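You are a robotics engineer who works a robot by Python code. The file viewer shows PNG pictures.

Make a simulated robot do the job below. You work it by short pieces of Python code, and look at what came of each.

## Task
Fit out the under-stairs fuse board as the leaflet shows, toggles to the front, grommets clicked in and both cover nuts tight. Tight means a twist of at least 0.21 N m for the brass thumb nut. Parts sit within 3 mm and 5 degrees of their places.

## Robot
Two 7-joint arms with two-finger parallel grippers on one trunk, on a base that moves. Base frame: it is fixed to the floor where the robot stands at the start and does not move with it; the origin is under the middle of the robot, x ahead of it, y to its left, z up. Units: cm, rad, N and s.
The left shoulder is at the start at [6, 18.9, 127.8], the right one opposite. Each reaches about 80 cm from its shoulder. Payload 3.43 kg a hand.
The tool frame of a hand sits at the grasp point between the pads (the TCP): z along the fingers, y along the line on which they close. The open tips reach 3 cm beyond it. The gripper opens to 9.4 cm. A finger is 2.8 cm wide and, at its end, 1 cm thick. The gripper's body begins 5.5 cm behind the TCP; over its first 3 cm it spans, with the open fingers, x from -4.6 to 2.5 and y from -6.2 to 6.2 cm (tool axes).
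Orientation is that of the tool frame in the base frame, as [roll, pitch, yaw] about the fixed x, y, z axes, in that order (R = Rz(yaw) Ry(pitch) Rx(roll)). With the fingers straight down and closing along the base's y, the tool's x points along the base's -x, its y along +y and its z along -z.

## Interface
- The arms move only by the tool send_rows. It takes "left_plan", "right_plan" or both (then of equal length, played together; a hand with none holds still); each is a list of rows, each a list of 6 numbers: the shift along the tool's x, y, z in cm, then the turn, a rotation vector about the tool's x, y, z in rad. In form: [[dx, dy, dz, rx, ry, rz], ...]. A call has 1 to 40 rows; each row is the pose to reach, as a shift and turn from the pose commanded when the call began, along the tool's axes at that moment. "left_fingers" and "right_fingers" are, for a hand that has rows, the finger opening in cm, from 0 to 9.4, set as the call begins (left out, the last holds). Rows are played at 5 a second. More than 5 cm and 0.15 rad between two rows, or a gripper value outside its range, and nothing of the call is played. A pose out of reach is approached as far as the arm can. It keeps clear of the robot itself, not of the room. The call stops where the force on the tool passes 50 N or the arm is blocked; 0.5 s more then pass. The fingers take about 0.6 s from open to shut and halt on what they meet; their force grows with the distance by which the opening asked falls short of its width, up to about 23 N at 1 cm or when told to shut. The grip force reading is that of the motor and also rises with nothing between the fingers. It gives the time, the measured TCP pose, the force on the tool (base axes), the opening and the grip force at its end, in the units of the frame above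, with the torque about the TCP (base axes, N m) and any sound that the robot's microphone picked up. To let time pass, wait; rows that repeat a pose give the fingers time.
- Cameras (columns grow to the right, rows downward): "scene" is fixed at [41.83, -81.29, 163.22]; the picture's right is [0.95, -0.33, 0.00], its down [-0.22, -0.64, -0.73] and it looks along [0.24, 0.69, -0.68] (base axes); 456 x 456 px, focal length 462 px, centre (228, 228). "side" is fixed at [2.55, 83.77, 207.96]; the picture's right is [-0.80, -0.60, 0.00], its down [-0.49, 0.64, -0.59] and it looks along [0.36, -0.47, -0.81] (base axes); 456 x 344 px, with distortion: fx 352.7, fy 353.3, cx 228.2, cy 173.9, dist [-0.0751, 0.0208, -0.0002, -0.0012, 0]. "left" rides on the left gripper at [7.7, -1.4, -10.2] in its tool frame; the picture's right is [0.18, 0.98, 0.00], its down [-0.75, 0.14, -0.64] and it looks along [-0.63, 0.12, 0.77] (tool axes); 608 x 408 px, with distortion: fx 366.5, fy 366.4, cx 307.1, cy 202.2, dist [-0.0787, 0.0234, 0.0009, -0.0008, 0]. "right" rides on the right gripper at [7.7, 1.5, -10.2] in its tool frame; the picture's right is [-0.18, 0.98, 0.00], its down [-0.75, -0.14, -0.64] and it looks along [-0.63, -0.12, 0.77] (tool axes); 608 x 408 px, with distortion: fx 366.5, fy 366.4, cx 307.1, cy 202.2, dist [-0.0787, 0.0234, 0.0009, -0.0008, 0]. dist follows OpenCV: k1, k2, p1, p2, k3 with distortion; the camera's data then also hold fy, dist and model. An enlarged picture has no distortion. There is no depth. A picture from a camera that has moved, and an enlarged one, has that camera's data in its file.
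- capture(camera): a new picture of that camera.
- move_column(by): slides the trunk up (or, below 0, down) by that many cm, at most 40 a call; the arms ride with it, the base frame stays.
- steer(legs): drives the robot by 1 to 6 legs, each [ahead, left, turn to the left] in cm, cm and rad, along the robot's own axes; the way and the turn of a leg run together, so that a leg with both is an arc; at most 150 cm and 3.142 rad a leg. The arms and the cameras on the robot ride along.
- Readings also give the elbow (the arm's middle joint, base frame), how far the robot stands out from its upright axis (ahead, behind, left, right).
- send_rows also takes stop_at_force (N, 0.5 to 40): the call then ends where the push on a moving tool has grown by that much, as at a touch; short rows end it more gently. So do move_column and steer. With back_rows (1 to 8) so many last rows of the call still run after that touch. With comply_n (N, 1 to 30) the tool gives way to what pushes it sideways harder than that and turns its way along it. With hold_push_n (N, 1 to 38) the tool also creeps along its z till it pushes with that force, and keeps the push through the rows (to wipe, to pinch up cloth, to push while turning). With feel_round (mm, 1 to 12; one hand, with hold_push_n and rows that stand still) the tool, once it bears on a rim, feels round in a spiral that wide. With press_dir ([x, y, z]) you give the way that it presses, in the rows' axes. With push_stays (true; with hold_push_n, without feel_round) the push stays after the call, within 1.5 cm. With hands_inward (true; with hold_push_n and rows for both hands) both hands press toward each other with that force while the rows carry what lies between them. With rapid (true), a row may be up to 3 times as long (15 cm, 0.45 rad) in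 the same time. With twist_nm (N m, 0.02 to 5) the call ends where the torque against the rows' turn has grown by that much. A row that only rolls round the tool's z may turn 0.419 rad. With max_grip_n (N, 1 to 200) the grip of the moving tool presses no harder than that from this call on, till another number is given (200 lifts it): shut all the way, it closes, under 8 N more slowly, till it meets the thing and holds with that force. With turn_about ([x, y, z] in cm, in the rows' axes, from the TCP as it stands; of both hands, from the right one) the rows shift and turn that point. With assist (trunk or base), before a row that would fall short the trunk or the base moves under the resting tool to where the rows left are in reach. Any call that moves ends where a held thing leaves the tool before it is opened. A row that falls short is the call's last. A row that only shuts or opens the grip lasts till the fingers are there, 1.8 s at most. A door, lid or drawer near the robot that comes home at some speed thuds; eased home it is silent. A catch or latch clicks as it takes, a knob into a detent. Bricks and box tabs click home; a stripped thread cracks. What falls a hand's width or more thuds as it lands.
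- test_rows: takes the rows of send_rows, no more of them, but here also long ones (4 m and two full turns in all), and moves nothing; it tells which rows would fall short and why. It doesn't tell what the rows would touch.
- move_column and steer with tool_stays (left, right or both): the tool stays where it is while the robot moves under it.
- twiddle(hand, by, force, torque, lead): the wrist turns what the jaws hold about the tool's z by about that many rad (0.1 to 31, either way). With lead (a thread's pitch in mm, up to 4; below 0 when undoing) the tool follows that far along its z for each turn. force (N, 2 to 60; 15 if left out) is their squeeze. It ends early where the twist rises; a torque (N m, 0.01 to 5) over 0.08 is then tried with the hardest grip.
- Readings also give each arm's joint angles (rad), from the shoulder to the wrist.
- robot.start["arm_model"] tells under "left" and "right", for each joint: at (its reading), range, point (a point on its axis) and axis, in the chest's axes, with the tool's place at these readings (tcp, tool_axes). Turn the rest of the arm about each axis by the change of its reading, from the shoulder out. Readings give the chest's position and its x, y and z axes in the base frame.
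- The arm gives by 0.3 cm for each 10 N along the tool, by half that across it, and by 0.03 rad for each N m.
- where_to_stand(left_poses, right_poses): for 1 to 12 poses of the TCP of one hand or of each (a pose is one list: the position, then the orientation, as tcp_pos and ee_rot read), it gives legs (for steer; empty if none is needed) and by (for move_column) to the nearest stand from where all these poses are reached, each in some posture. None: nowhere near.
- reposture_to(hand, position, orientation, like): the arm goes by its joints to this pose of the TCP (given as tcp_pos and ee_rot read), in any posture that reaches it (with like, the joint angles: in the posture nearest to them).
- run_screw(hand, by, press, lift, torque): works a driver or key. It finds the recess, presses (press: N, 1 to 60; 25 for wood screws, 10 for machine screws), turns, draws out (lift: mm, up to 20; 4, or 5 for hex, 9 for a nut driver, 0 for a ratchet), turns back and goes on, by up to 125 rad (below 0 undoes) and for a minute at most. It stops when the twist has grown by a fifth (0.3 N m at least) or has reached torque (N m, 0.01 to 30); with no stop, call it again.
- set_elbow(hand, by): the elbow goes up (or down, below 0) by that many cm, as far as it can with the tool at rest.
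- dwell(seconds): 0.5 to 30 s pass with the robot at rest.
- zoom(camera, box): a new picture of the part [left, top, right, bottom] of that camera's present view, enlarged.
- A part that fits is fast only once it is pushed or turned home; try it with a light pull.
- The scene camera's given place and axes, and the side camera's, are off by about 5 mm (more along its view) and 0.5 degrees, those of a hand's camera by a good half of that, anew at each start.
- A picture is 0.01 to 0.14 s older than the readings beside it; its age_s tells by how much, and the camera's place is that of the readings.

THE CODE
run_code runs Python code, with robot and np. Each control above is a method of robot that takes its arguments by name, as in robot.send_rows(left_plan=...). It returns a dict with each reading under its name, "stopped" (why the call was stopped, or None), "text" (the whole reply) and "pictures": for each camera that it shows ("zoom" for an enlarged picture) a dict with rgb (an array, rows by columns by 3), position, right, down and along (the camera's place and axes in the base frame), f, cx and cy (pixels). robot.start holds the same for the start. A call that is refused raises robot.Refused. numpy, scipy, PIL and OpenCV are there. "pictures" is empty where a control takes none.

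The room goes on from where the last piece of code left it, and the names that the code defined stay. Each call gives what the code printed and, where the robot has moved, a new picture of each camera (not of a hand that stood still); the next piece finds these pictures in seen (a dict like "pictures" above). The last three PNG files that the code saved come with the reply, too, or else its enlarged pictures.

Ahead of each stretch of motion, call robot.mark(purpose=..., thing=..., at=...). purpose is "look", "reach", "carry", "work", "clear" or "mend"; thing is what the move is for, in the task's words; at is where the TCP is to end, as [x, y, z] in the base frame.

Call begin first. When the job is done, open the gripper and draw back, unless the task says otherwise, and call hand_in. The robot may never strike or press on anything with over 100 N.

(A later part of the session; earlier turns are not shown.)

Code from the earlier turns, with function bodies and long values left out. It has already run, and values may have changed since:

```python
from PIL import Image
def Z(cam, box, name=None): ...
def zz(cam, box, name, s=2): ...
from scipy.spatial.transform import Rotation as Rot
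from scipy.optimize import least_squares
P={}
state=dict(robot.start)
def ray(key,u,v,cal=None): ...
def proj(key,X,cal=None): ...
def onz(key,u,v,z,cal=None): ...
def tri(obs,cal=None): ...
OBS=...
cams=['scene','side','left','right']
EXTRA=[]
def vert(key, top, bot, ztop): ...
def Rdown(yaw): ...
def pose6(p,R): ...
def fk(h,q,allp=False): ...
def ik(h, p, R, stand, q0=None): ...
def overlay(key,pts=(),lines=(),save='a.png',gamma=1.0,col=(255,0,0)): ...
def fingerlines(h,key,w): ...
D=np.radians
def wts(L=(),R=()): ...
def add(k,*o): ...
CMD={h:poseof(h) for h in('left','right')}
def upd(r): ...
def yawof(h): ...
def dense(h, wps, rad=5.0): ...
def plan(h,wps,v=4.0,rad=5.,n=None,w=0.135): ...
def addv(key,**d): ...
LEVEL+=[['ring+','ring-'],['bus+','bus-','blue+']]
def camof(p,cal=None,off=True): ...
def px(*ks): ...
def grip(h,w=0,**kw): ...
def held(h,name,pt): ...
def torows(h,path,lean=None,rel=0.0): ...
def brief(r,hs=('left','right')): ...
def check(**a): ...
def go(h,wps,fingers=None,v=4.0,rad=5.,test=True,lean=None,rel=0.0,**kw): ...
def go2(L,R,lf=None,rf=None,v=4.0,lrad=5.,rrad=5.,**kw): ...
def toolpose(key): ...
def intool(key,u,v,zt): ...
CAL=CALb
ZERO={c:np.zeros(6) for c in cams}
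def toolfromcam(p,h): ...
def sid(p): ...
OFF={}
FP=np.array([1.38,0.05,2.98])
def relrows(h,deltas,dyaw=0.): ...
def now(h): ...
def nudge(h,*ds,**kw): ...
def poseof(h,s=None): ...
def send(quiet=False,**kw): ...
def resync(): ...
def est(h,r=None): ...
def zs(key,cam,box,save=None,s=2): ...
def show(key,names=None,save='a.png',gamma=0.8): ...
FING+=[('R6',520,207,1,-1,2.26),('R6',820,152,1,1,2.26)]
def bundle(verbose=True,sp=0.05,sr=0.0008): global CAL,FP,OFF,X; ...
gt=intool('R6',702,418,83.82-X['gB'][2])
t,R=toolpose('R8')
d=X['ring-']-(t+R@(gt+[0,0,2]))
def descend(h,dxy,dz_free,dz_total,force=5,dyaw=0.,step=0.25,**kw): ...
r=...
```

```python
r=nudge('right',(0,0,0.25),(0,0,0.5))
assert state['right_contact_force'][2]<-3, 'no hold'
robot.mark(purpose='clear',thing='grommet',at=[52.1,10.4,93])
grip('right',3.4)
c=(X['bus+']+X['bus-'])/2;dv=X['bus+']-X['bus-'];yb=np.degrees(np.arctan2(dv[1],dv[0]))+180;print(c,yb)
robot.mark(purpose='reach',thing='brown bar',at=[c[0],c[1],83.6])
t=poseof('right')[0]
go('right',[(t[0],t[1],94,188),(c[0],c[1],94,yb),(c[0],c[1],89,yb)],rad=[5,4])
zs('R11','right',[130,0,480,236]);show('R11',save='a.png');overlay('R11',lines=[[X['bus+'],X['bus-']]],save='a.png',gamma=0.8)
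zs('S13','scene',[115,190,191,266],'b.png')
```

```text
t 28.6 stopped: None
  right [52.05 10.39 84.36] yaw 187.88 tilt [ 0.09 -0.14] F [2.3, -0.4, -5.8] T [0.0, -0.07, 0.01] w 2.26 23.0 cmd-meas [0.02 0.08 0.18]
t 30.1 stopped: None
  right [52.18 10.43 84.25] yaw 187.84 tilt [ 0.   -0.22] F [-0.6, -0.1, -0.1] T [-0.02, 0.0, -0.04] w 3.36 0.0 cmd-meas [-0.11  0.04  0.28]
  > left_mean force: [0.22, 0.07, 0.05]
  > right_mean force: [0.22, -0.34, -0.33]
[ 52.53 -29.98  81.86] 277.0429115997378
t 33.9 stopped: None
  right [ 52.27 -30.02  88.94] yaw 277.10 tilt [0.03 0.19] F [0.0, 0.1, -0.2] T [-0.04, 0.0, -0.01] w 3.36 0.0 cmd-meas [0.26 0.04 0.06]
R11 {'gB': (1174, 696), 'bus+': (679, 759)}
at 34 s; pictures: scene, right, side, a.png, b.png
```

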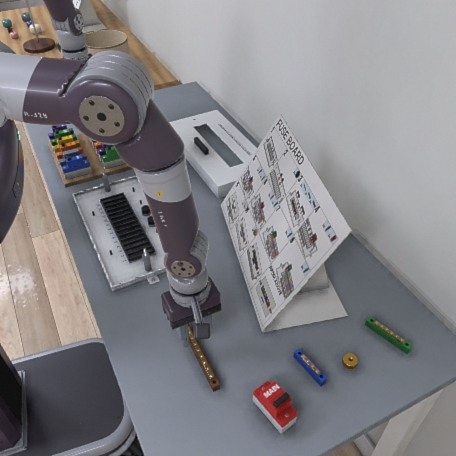

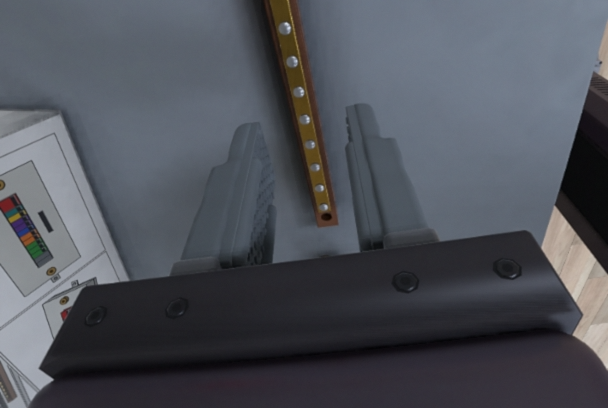

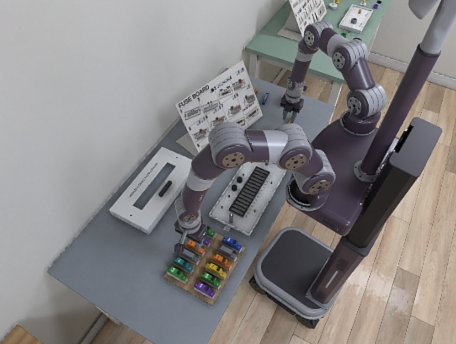

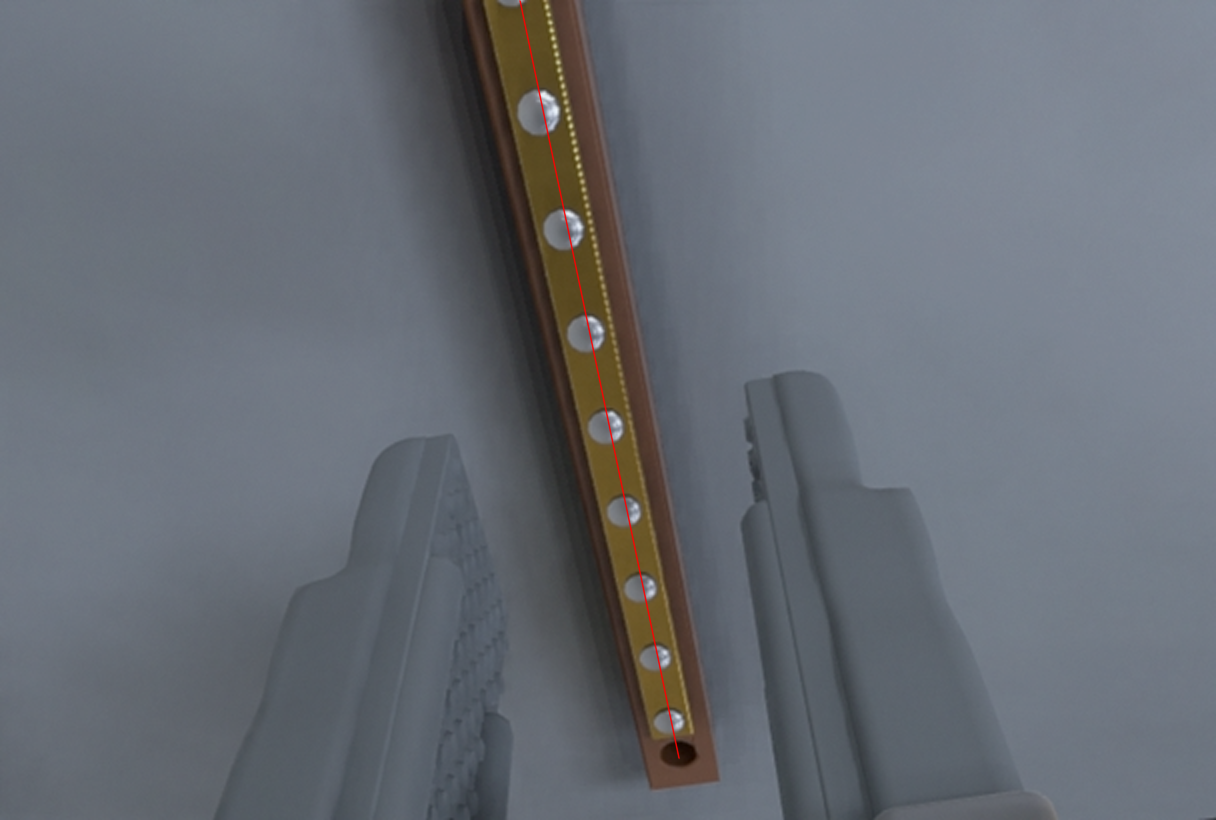

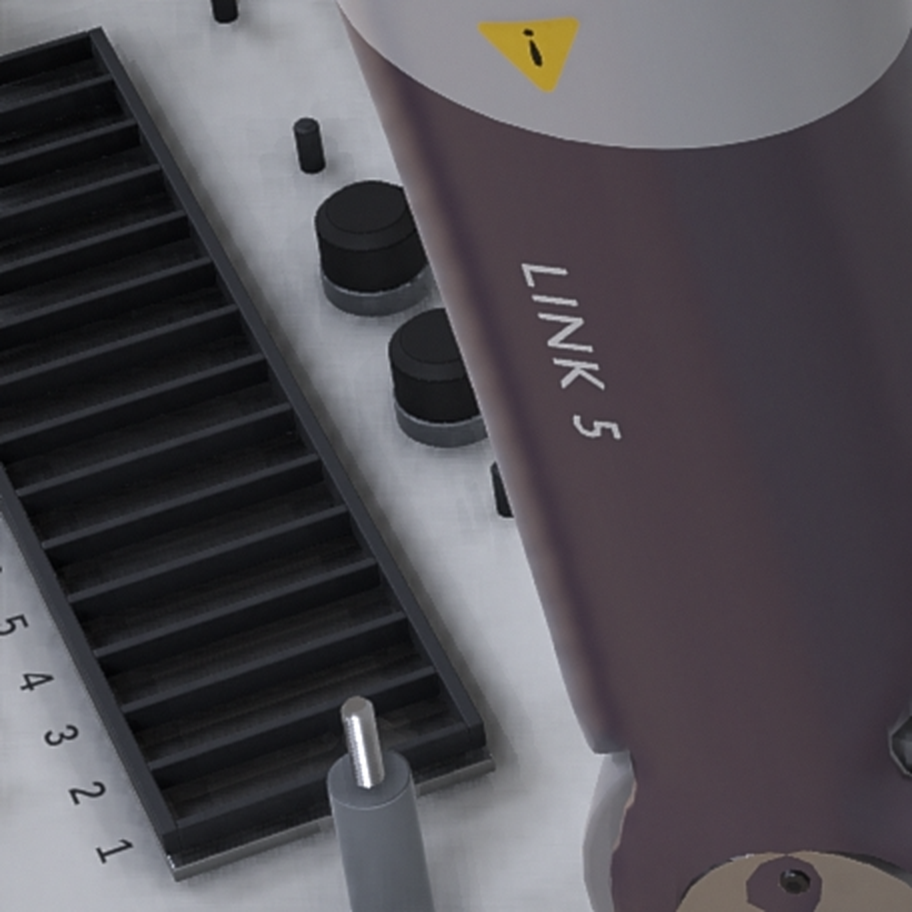

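```python
addv('R11',bus_p=(678,754))
s5=[(486,315),(507,356),(529,399),(552,443),(574,488),(597,533),(621,580),(645,628),(670,677),(696,727)]
r11=[(669,721),(655,657),(641,587),(624,511),(605,426),(586,333),(563,229),(538,112)]
r4=[(666,383),(631,395),(595,406),(560,416),(526,428),(491,438),(457,448),(424,459),(391,470),(359,481)]
for i in (2,4,5,7): add('bs%d'%i,('S5',*s5[i]),('R11',*r11[i]),('R4',*r4[i]))
LEVEL.append(['bs2','bs4','bs5','bs7'])
sol=bundle(1);px('bus+','bus-','bs2','bs4','bs5','bs7','pinF+','pinF-')
c=(X['bus+']+X['bus-'])/2;dv=X['bus+']-X['bus-'];yb=np.degrees(np.arctan2(dv[1],dv[0]))+180
t,R=toolpose('R11');print(c,yb,t,np.linalg.norm(dv),np.linalg.norm(X['pinF+']-X['pinF-']))
d=np.array([c[0],c[1],83.55])-t
CMD['right']=(t,CMD['right'][1])
nudge('right',(d[0]*.5,d[1]*.5,d[2]*.2),(d[0],d[1],d[2]*.55),(d[0],d[1],d[2]*.87),d)
grip('right')
zs('R12','right',[130,0,480,270]);show('R12',save='a.png')
```

```text
cost 114.1 691 [1.39 0.1  2.98]
scene [0.01 0.13 1.31] [-0.22 -0.2   0.19]
side [-0.02 -0.14 -0.27] [-0.09 -0.02  0.11]
left [-0.21 -0.13  0.04] [-0.11 -0.06 -0.46]
right [-0.06  0.06 -0.35] [-0.11  0.03  0.2 ]
bus+ [ 51.56 -21.93  81.85]; bus- [ 53.55 -38.02  81.85]; bs2 [ 52.08 -26.19  82.24]; bs4 [ 52.48 -29.23  82.24]; bs5 [ 52.65 -30.75  82.24]; bs7 [ 53.04 -33.79  82.24]; pinF+ [38.01 19.04 81.77]; pinF- [40.23  3.02 81.77]; 
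[ 52.56 -29.98  81.85] 277.06922266695227 [ 52.25 -30.04  88.95] 16.216262258893263 16.16795425849683
t 35.1 stopped: None
  right [ 52.69 -29.93  83.61] yaw 277.08 tilt [0.05 0.15] F [-0.6, -0.3, 0.4] T [-0.06, -0.01, -0.01] w 3.36 0.0 cmd-meas [-0.13 -0.04 -0.06]
t 35.6 stopped: None
  right [ 52.79 -29.95  83.64] yaw 277.07 tilt [-0.07  0.14] F [0.2, -0.4, 0.2] T [0.02, 0.03, -0.01] w 1.33 23.0 cmd-meas [-0.24 -0.03 -0.09]
  > left_mean force: [-0.07, -0.05, -0.58]
  > right_mean force: [-0.21, 0.11, -0.01]
R12 {'bs2': (676, 702), 'bs4': (642, 546), 'bs5': (623, 453), 'bs7': (573, 219)}
at 36 s; pictures: scene, right, side, a.png
```

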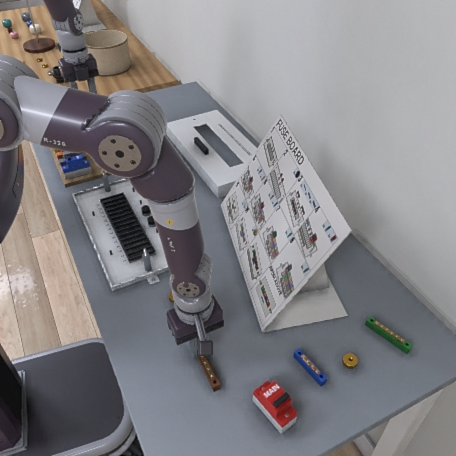

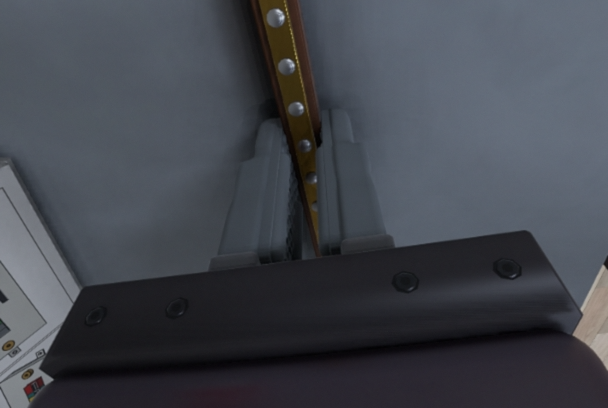

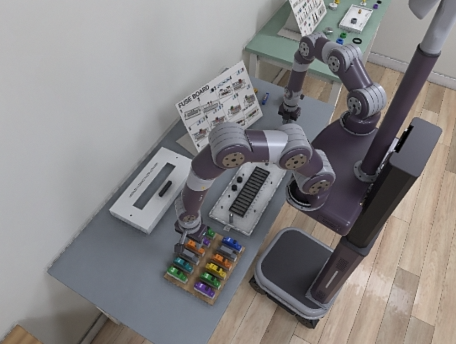

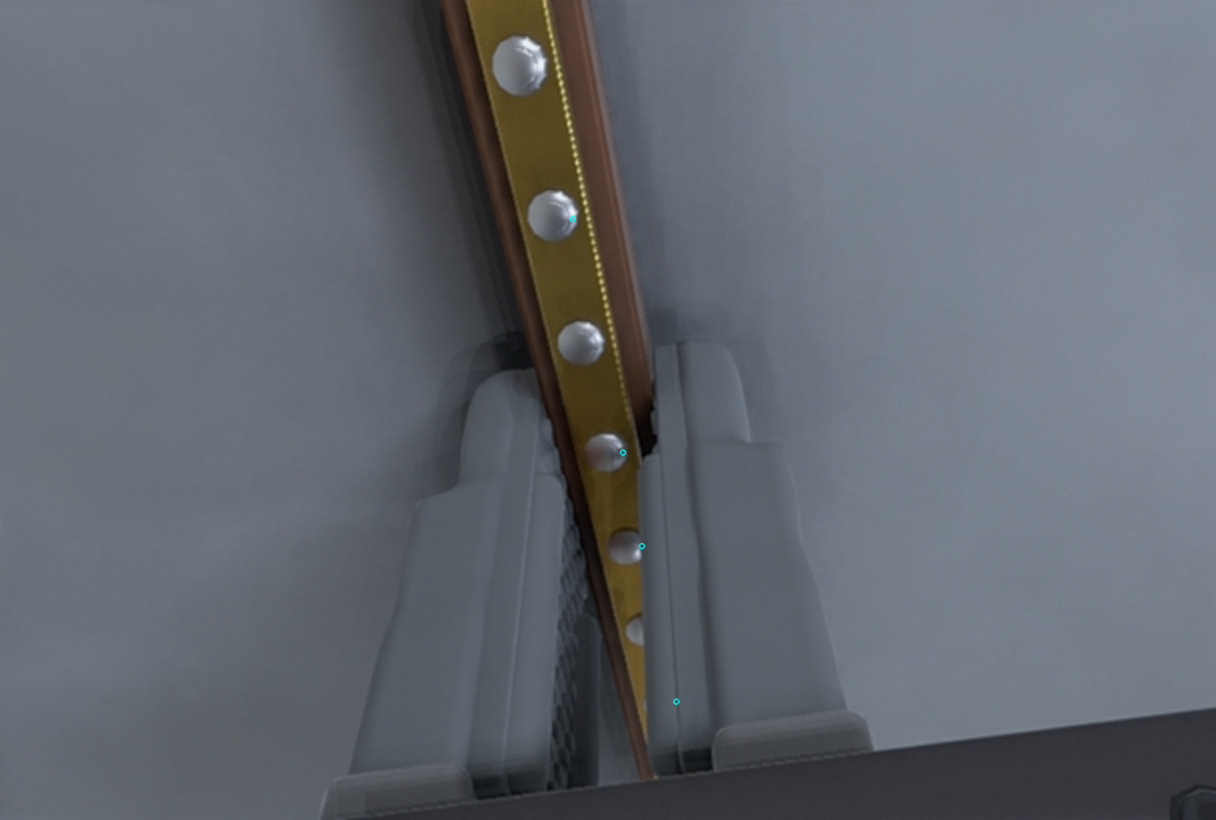

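```python
for zt in (1.38,):
    q=np.array([intool('R12',u,v,zt) for u,v in [(519,65),(552,215),(580,342),(605,452),(625,547)]]);print(q,np.diff(q[:,0]))
print([ (X['bs%d'%i]-c)@(-dv/np.linalg.norm(dv)) for i in (2,4,5,7)])
pf=(X['pinF+']+X['pinF-'])/2;dv2=X['pinF+']-X['pinF-'];print(pf,np.degrees(np.arctan2(dv2[1],dv2[0])))
dv3=X['stud+']-X['stud-'];print(np.degrees(np.arctan2(dv3[1],dv3[0])));dv3=X['pinB4']-X['pinB1'];print(np.degrees(np.arctan2(dv3[1],dv3[0])))
CMD['right']=(CMD['right'][0]+[0.18,0.03,0.06],CMD['right'][1])
robot.mark(purpose='carry',thing='brown bar',at=[pf[0],pf[1],84.2])
t=poseof('right')[0]
go('right',[(t[0],t[1],94,277.1),(41,-8,94,277.6),(pf[0],pf[1],92,277.9),(pf[0],pf[1],87.3,277.9)],rad=[5,8,4])
zs('R13','right',[0,0,608,290]);show('R13',save='a.png')
zs('S14','scene',[70,195,146,271],'b.png');zs('D8','side',[215,160,291,235],'c.png')
```

```text
[[ 5.45  0.01  1.38]
 [ 3.92  0.01  1.38]
 [ 2.39 -0.    1.38]
 [ 0.85  0.    1.38]
 [-0.68 -0.02  1.38]] [-1.53 -1.53 -1.54 -1.53]
[np.float64(-3.8152953727978534), np.float64(-0.7464606308431256), np.float64(0.7761595114690801), np.float64(3.840344322282433)]
[39.12 11.03 81.77] 97.89452508790225
97.89759624295448
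98.04985535221773
t 39.2 stopped: None
  right [39.15 11.04 87.09] yaw 277.96 tilt [-0.02  0.09] F [-0.6, -0.4, -0.4] T [0.0, 0.0, 0.0] w 1.33 23.4 cmd-meas [-0.03 -0.01  0.21]
R13 {'pinF+': (658, 478), 'pinB3': (276, 504), 'ring-': (106, 246), 'ring+': (209, 390)}
at 39 s; pictures: scene, right, side, a.png, b.png, c.png
```

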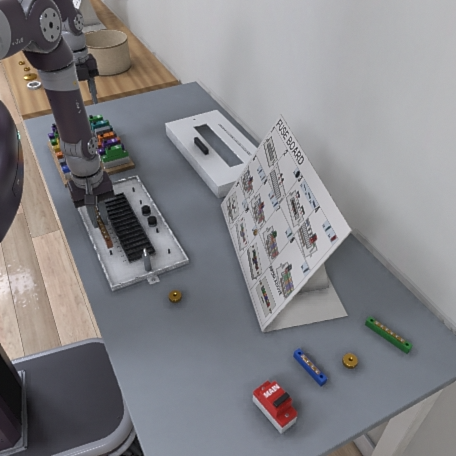

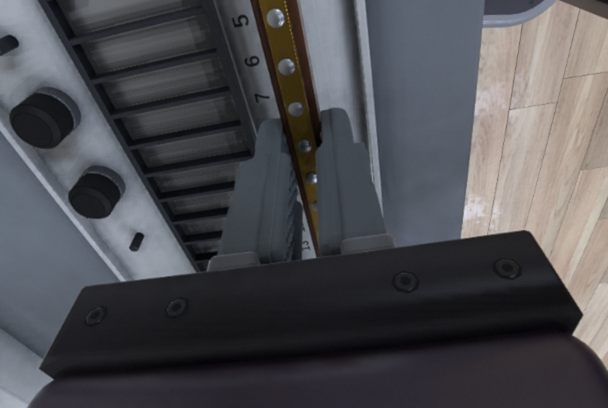

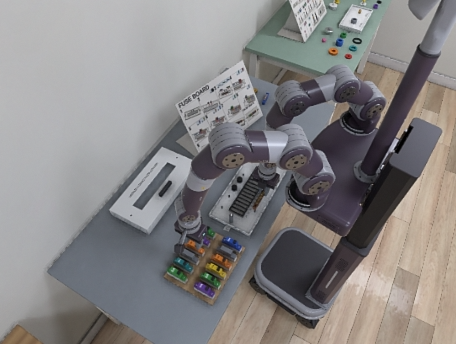

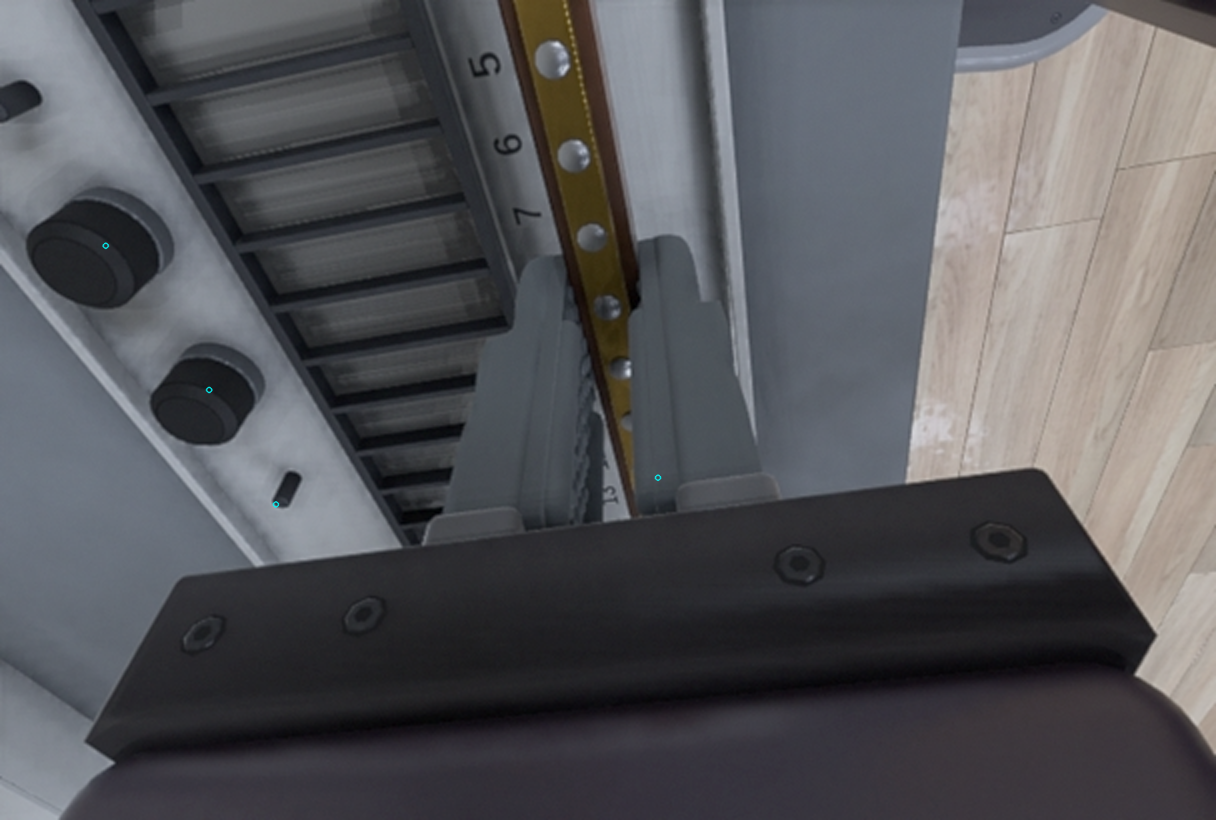

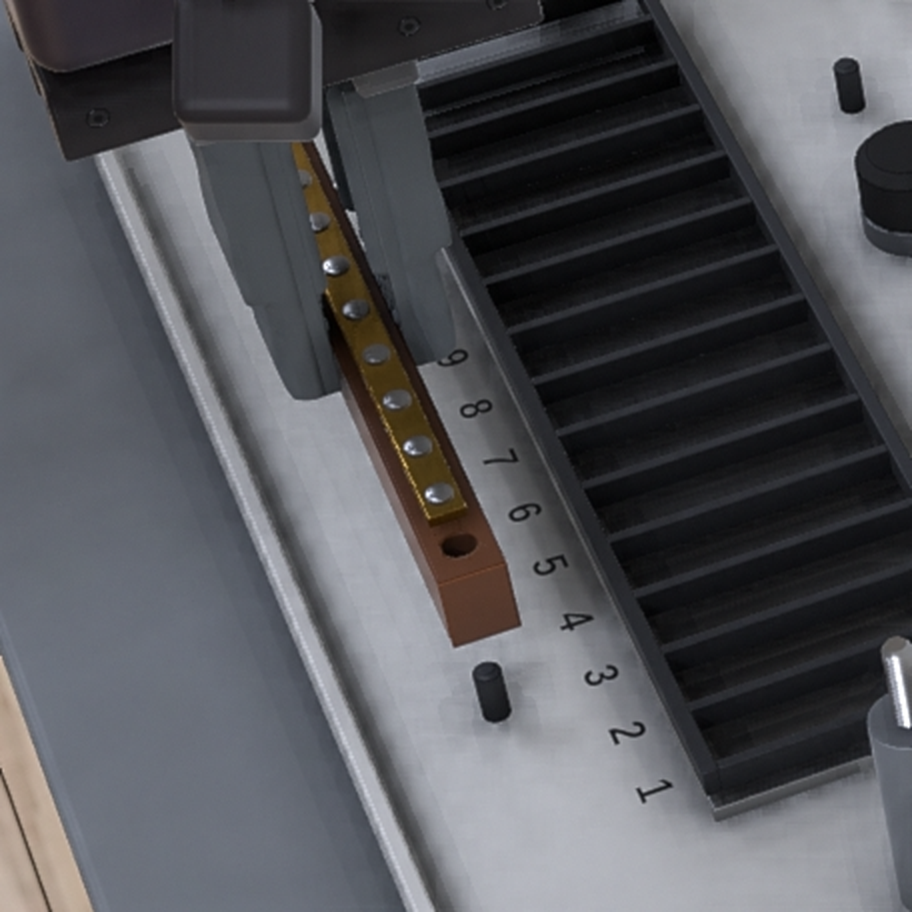

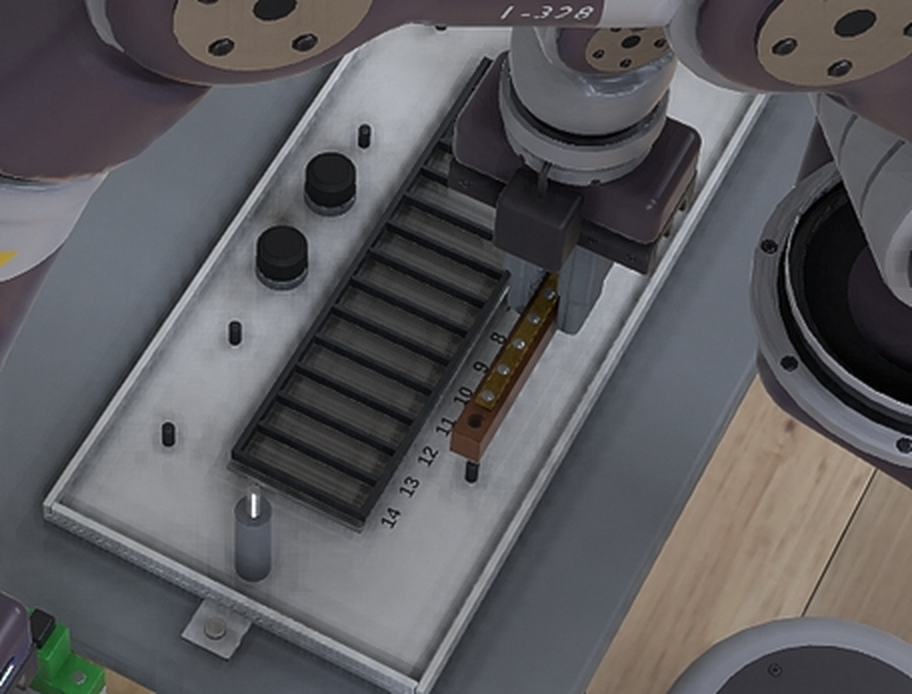

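```python
print(proj('S14',X['pinF-']),proj('D8',X['pinF+']),proj('D8',X['pinB3']),proj('D8',X['pinB4']))
t,R=poseof('right');hm=t+R@np.array([0.08+8.1,0,1.77]);hp=t+R@np.array([0.08-8.1,0,1.77])
print(proj('S14',hm),proj('D8',hp))
def f(d): return np.r_[(proj('S14',hm+d)-(458,544))/1.5,(proj('D8',hp+d)-(475,421))/1.5,d/0.15]
d=least_squares(f,np.zeros(3)).x;print('offset',d,'hole- to pin',X['pinF-']-(hm+d),'hole+ to pin',X['pinF+']-(hp+d))
print('handcam',X['pinB3']-onz('R13',281,501,X['pinB3'][2]),P['R13']['tool'][0]-t)
```

```text
[486.41 671.38] [472.07 464.24] [234.54 327.18] [168.39 429.12]
[457.73 548.94] [477.12 422.19]
offset [0.04 0.05 0.08] hole- to pin [-0.09  0.03 -3.62] hole+ to pin [-0.06  0.   -3.64]
handcam [0.23 0.16 0.  ] [-0.09 -0.01 -0.05]
at 39 s; pictures: none, as the robot has not moved
```

```python
robot.mark(purpose='work',thing='brown bar',at=[39.08,11.03,84.15])
r=descend('right',(-0.08,-0.01),1.4,3.4,force=6,step=0.3)
zs('S15','scene',[70,195,146,271],'b.png')
```

```text
t 42.0 stopped: stopped in row 10 (right hand): the force on the tool changed by as much as was asked; the commanded pose now lies on the row's line, as far along as the tool got
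  right [39.11 11.12 84.24] yaw 277.94 tilt [0.07 0.11] F [0.9, -1.6, 0.5] T [-0.2, -0.06, 0.04] w 1.33 23.0 cmd-meas [0. 0. 0.]
  > stopped in row 10 (right hand): the force on the tool changed by as much as was asked; the commanded pose now lies on the row's line, as far along as the tool got
at 42 s; pictures: scene, right, side, b.png
```

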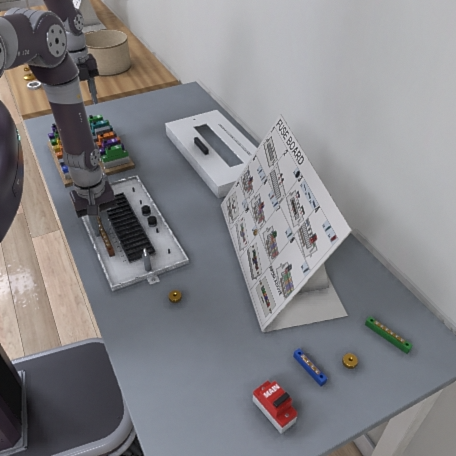

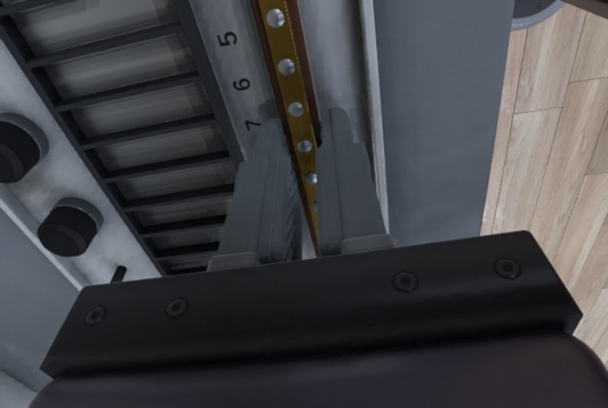

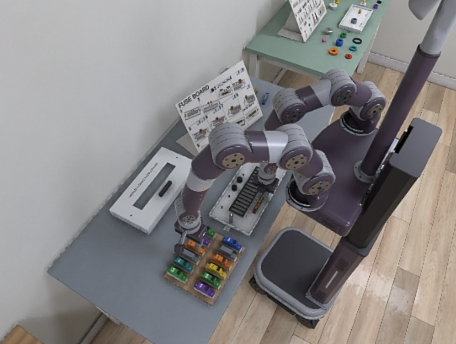

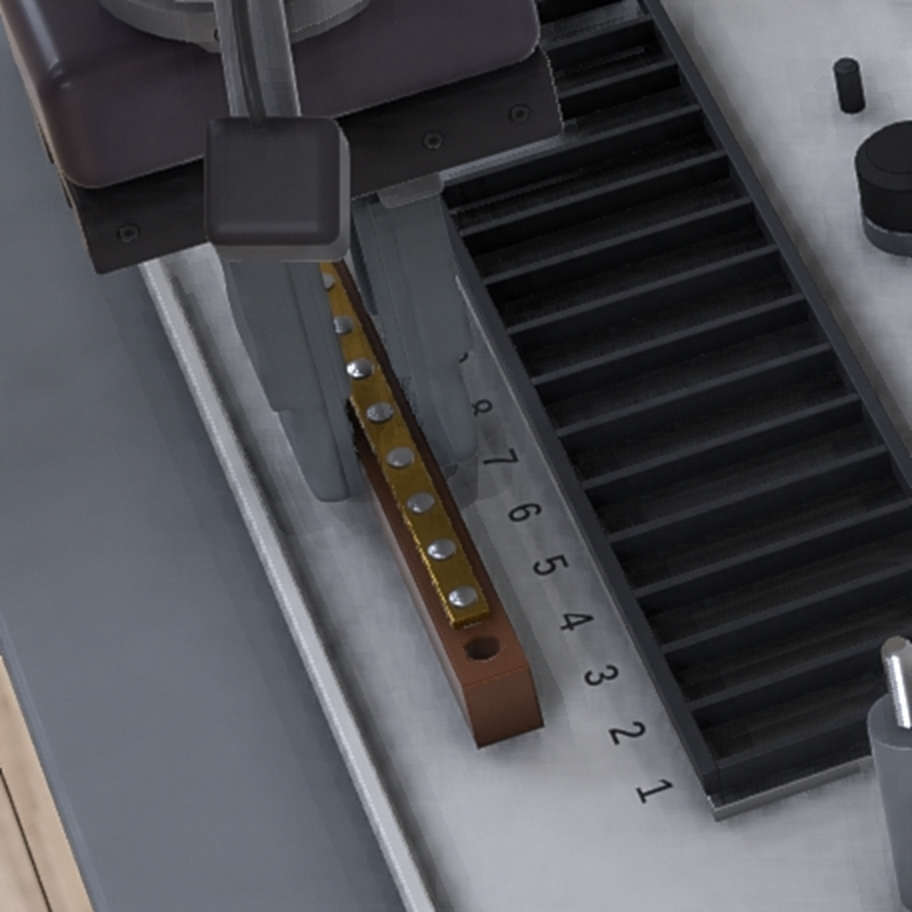

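```python
r=nudge('right',(0,0,-0.25),(0,0,-0.5))
zs('S16','scene',[70,195,146,271],'b.png');zs('D9','side',[215,160,291,235],'c.png')
```

```text
t 42.7 stopped: None
  right [39.11 11.12 84.24] yaw 277.93 tilt [0.1  0.12] F [0.4, -2.1, 16.9] T [-0.16, -0.03, -0.03] w 1.33 23.1 cmd-meas [ 0.01  0.   -0.5 ]
at 43 s; pictures: scene, side, b.png, c.png
```

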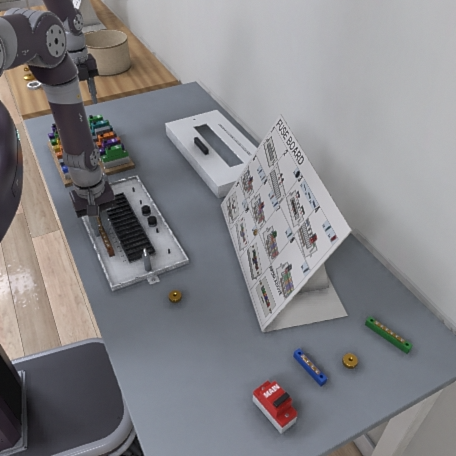

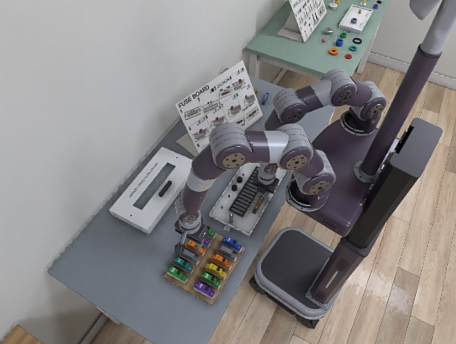

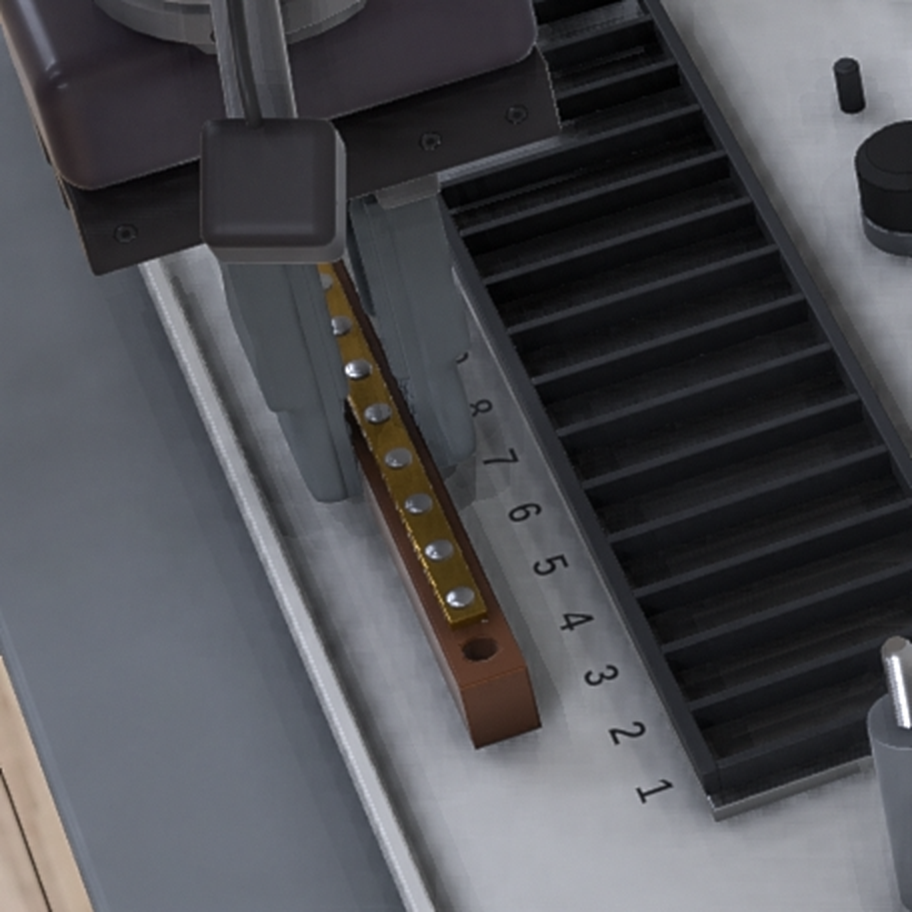

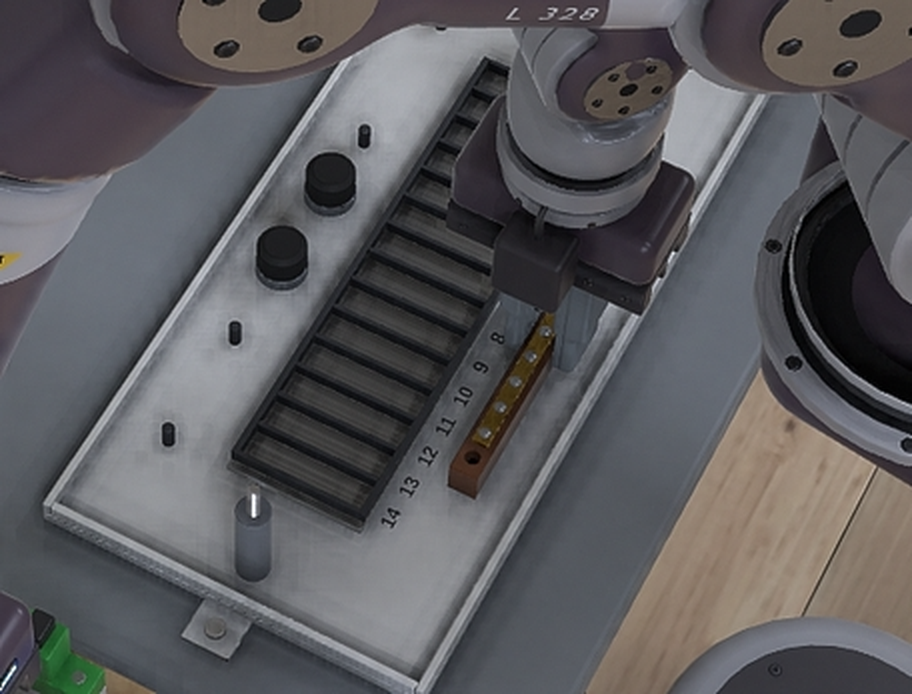

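```python
def zat(key,xy,uv):
    zs_=np.arange(78,92,0.01); pts=np.c_[np.tile(np.array(xy)[:2],(len(zs_),1)),zs_]
    e=np.linalg.norm(proj(key,pts)-uv,axis=1); return round(zs_[e.argmin()],2),round(e.min(),1)
print('hole top',zat('S16',X['pinF-'],(479,649)),zat('D9',X['pinF+'],(472,458)))
print('pin top/foot',zat('S14',X['pinF-'],(487,669)),zat('S14',X['pinF-'],(495,712)),zat('S7',X['pinB1'],(651,754)),zat('L11',X['pinB3'],(1076,362)),zat('R9',X['pinB2'],(262,384)),zat('R9',X['pinB2'],(246,441)))
print('bar height',vert('S16',(470,686),(477,747),82.35))
```

```text
hole top (np.float64(82.43), np.float64(1.6)) (np.float64(82.32), np.float64(0.8))
pin top/foot (np.float64(81.83), np.float64(1.2)) (np.float64(80.6), np.float64(1.7)) (np.float64(80.58), np.float64(1.7)) (np.float64(80.62), np.float64(2.1)) (np.float64(80.55), np.float64(13.9)) (np.float64(81.72), np.float64(13.0))
bar height (array([39.87,  2.12, 82.35]), np.float64(80.64000000000237), np.float64(8.513953694466217))
at 43 s; pictures: none, as the robot has not moved
```

```python
def release(h,w,up=0.5):
    return nudge(h,(0,0,up*0.7),(0,0,up),(0,0,up),**{h+'_fingers':w})
robot.mark(purpose='clear',thing='brown bar',at=[39.1,11.1,95])
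release('right',2.8)
g1=onz('S10',262,280,81.85);g2=onz('S10',686,570,81.85);cg=(g1+g2)/2;dv=g1-g2;yg=np.degrees(np.arctan2(dv[1],dv[0]))+180
print(g1,g2,cg,yg,np.linalg.norm(dv),np.linalg.norm(X['pinB1']-X['pinB2']))
G=(26.0,-13.4,D(25),127.8)
for p in [(cg[0],cg[1],83.5,yg),(cg[0],cg[1],95,yg),(53.2,2.9,84.2,278),(50.4,22.7,84.2,278),(50.4,22.7,93,278),(72.3,-40.8,83.5,286),(62.2,-46.5,87.6,199),(47,1.2,88,98),(47,1.2,96,98),(80.2,-42.3,83.5,188)]:
    print(p,*ik('right',p[:3],Rdown(D(p[3])),G))
robot.mark(purpose='reach',thing='green bar',at=[cg[0],cg[1],83.6])
t=poseof('right')[0]
go('right',[(t[0],t[1],96,278),(37,-25,96,270)],rad=6)
def drive(x,y,th):
    cp=np.array(state['chest position']);ax=np.array(state['chest axes'][0]);h0=np.arctan2(ax[1],ax[0]);dth=D(th)-h0
    d=Rot.from_euler('z',-h0).apply([x-cp[0],y-cp[1],0])[:2]
    V=np.eye(2) if abs(dth)<1e-4 else np.array([[np.sin(dth),-(1-np.cos(dth))],[1-np.cos(dth),np.sin(dth)]])/dth
    a=np.linalg.solve(V,d);print('leg',a,dth)
    r=upd(robot.steer(legs=[[float(a[0]),float(a[1]),float(dth)]]));resync()
    for h in('left','right'): CMD[h]=(CMD[h][0],CMD[h][1])
    brief(r);print(state['chest position'],state['chest axes'][0]);return r
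drive(26.0,-13.4,25)
```

```text
t 43.4 stopped: None
  right [39.08 11.08 84.26] yaw 277.93 tilt [0.09 0.04] F [0.5, -0.3, 1.0] T [-0.01, 0.0, 0.02] w 2.85 0.0 cmd-meas [ 0.03  0.04 -0.02]
[ 89.04 -35.57  81.85] [ 92.56 -42.99  81.85] [ 90.8  -39.28  81.85] 295.3722023111923 8.209579253736944 8.197917613893171
(np.float64(90.8026218921963), np.float64(-39.280285160463905), 83.5, np.float64(295.3722023111923)) [ 0.65  1.71 -0.06  0.72 -0.    0.77 -2.23] 4.8332914960296876e-05
(np.float64(90.8026218921963), np.float64(-39.280285160463905), 95, np.float64(295.3722023111923)) [ 0.65  1.28  0.05  1.05 -0.    0.76 -2.23] 2.7627705265504083e-05
(53.2, 2.9, 84.2, 278) [-0.71  1.14  0.38  1.62 -0.54 -0.   -0.02] 1.1009590024762188e-05
(50.4, 22.7, 84.2, 278) [-0.92  1.63 -0.01  0.81  0.    0.72 -0.35] 3.3782752510584176e-05
(50.4, 22.7, 93, 278) [-0.92  1.31  0.06  1.05  0.    0.72 -0.35] 2.019175550226243e-05
(72.3, -40.8, 83.5, 286) [ 0.81  1.38 -0.04  1.8  -1.36  0.   -0.86] 0.0001083129472518684
(62.2, -46.5, 87.6, 199) [ 1.12  0.71  0.95  1.49 -0.77  0.   -0.25] 1.7809782698833936e-05
(47, 1.2, 88, 98) [-0.88  0.91  0.56  1.74 -0.   -0.07  2.75] 0.000101975129346193
(47, 1.2, 96, 98) [-0.88  0.78  0.3   2.06  1.12  0.    1.63] 1.802812252888851e-05
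(80.2, -42.3, 83.5, 188) [ 0.77  1.32  0.24  1.26 -0.    0.33 -0.47] 1.8367417241915825e-05
t 46.6 stopped: None
  right [ 36.95 -25.05  96.04] yaw 269.87 tilt [-0.13  0.14] F [0.8, -0.6, 0.1] T [0.0, 0.03, 0.0] w 2.85 0.0 cmd-meas [ 0.05  0.05 -0.04]
leg [  9.04 -19.08] 0.43623231299891574
t 48.7 stopped: None
  left [33.15 41.52 99.82] yaw 123.50 tilt [ 0.06 -0.11] F [0.1, -0.6, -0.4] T [0.02, 0.02, 0.0] w 3.64 0.1 cmd-meas [0. 0. 0.]
  right [ 59.71 -28.9   95.98] yaw 295.18 tilt [-0.18  0.03] F [-0.2, 0.4, 0.0] T [-0.02, 0.02, 0.0] w 2.85 0.1 cmd-meas [0. 0. 0.]
[26.44, -13.81, 127.16] [0.9036, 0.4284, -0.0016]
at 49 s; pictures: scene, right, left, side
```

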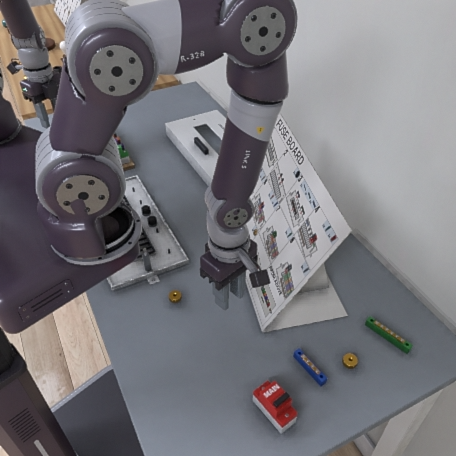

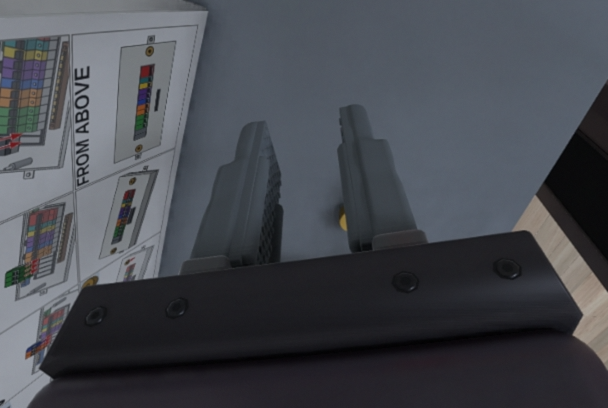

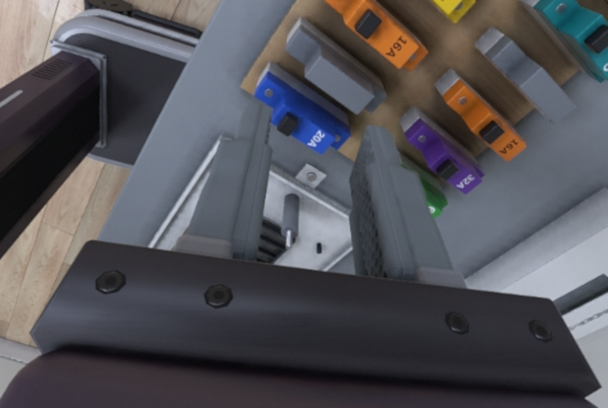

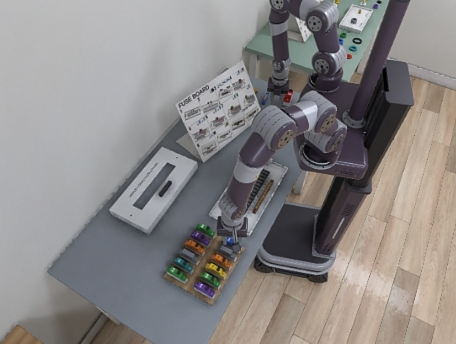

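```python
for h in('left','right'): CMD[h]=(CMD[h][0],Rdown(D(yawof(h))))
p=zs('R14','right',[0,20,200,180]);Image.fromarray(np.rot90(p['rgb'],-1)).resize((820,1216),Image.LANCZOS).save('a.png')
zs('L13','left',[230,0,608,260]);show('L13',save='b.png')
go('right',[(68,-44,96,295.3),(84,-44,95,295.3),(cg[0],cg[1],93,yg),(cg[0],cg[1],88.5,yg)],rad=[8,5,3],fingers=3.4)
zs('R15','right',[130,0,480,236]);overlay('R15',pts=[g1,g2],lines=[[g1,g2]],save='c.png',gamma=0.8);print(state['right_joint angles'],state['right_elbow'])
```

```text
L13 {'pinB4': (286, 781), 'stud+': (198, 768), 'frF+': (62, 668), 'frB+': (218, 748), 'rimB+': (451, 720), 'mF1f': (138, 304), 'mF1b': (340, 442), 'mF3b': (568, 188), 'mF4b': (715, 25), 'mB1f': (487, 544), 'mB1b': (637, 645), 'mB2f': (598, 443), 'mB2b': (749, 559), 'mB3f': (723, 325), 'mB5f': (1048, 23), 'mB5b': (1197, 211), 'gA': (834, 739), 'scr+': (264, 561)}
t 51.9 stopped: None
  right [ 90.75 -39.29  88.48] yaw 295.20 tilt [-0.27 -0.01] F [-1.3, -0.7, 0.0] T [0.01, -0.01, 0.01] w 3.42 0.1 cmd-meas [0.06 0.01 0.02]
[0.658, 1.473, -0.009, 0.962, -0.002, 0.717, -2.224] [71.03, -34.99, 127.38]
at 52 s; pictures: scene, right, side, a.png, b.png, c.png
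```

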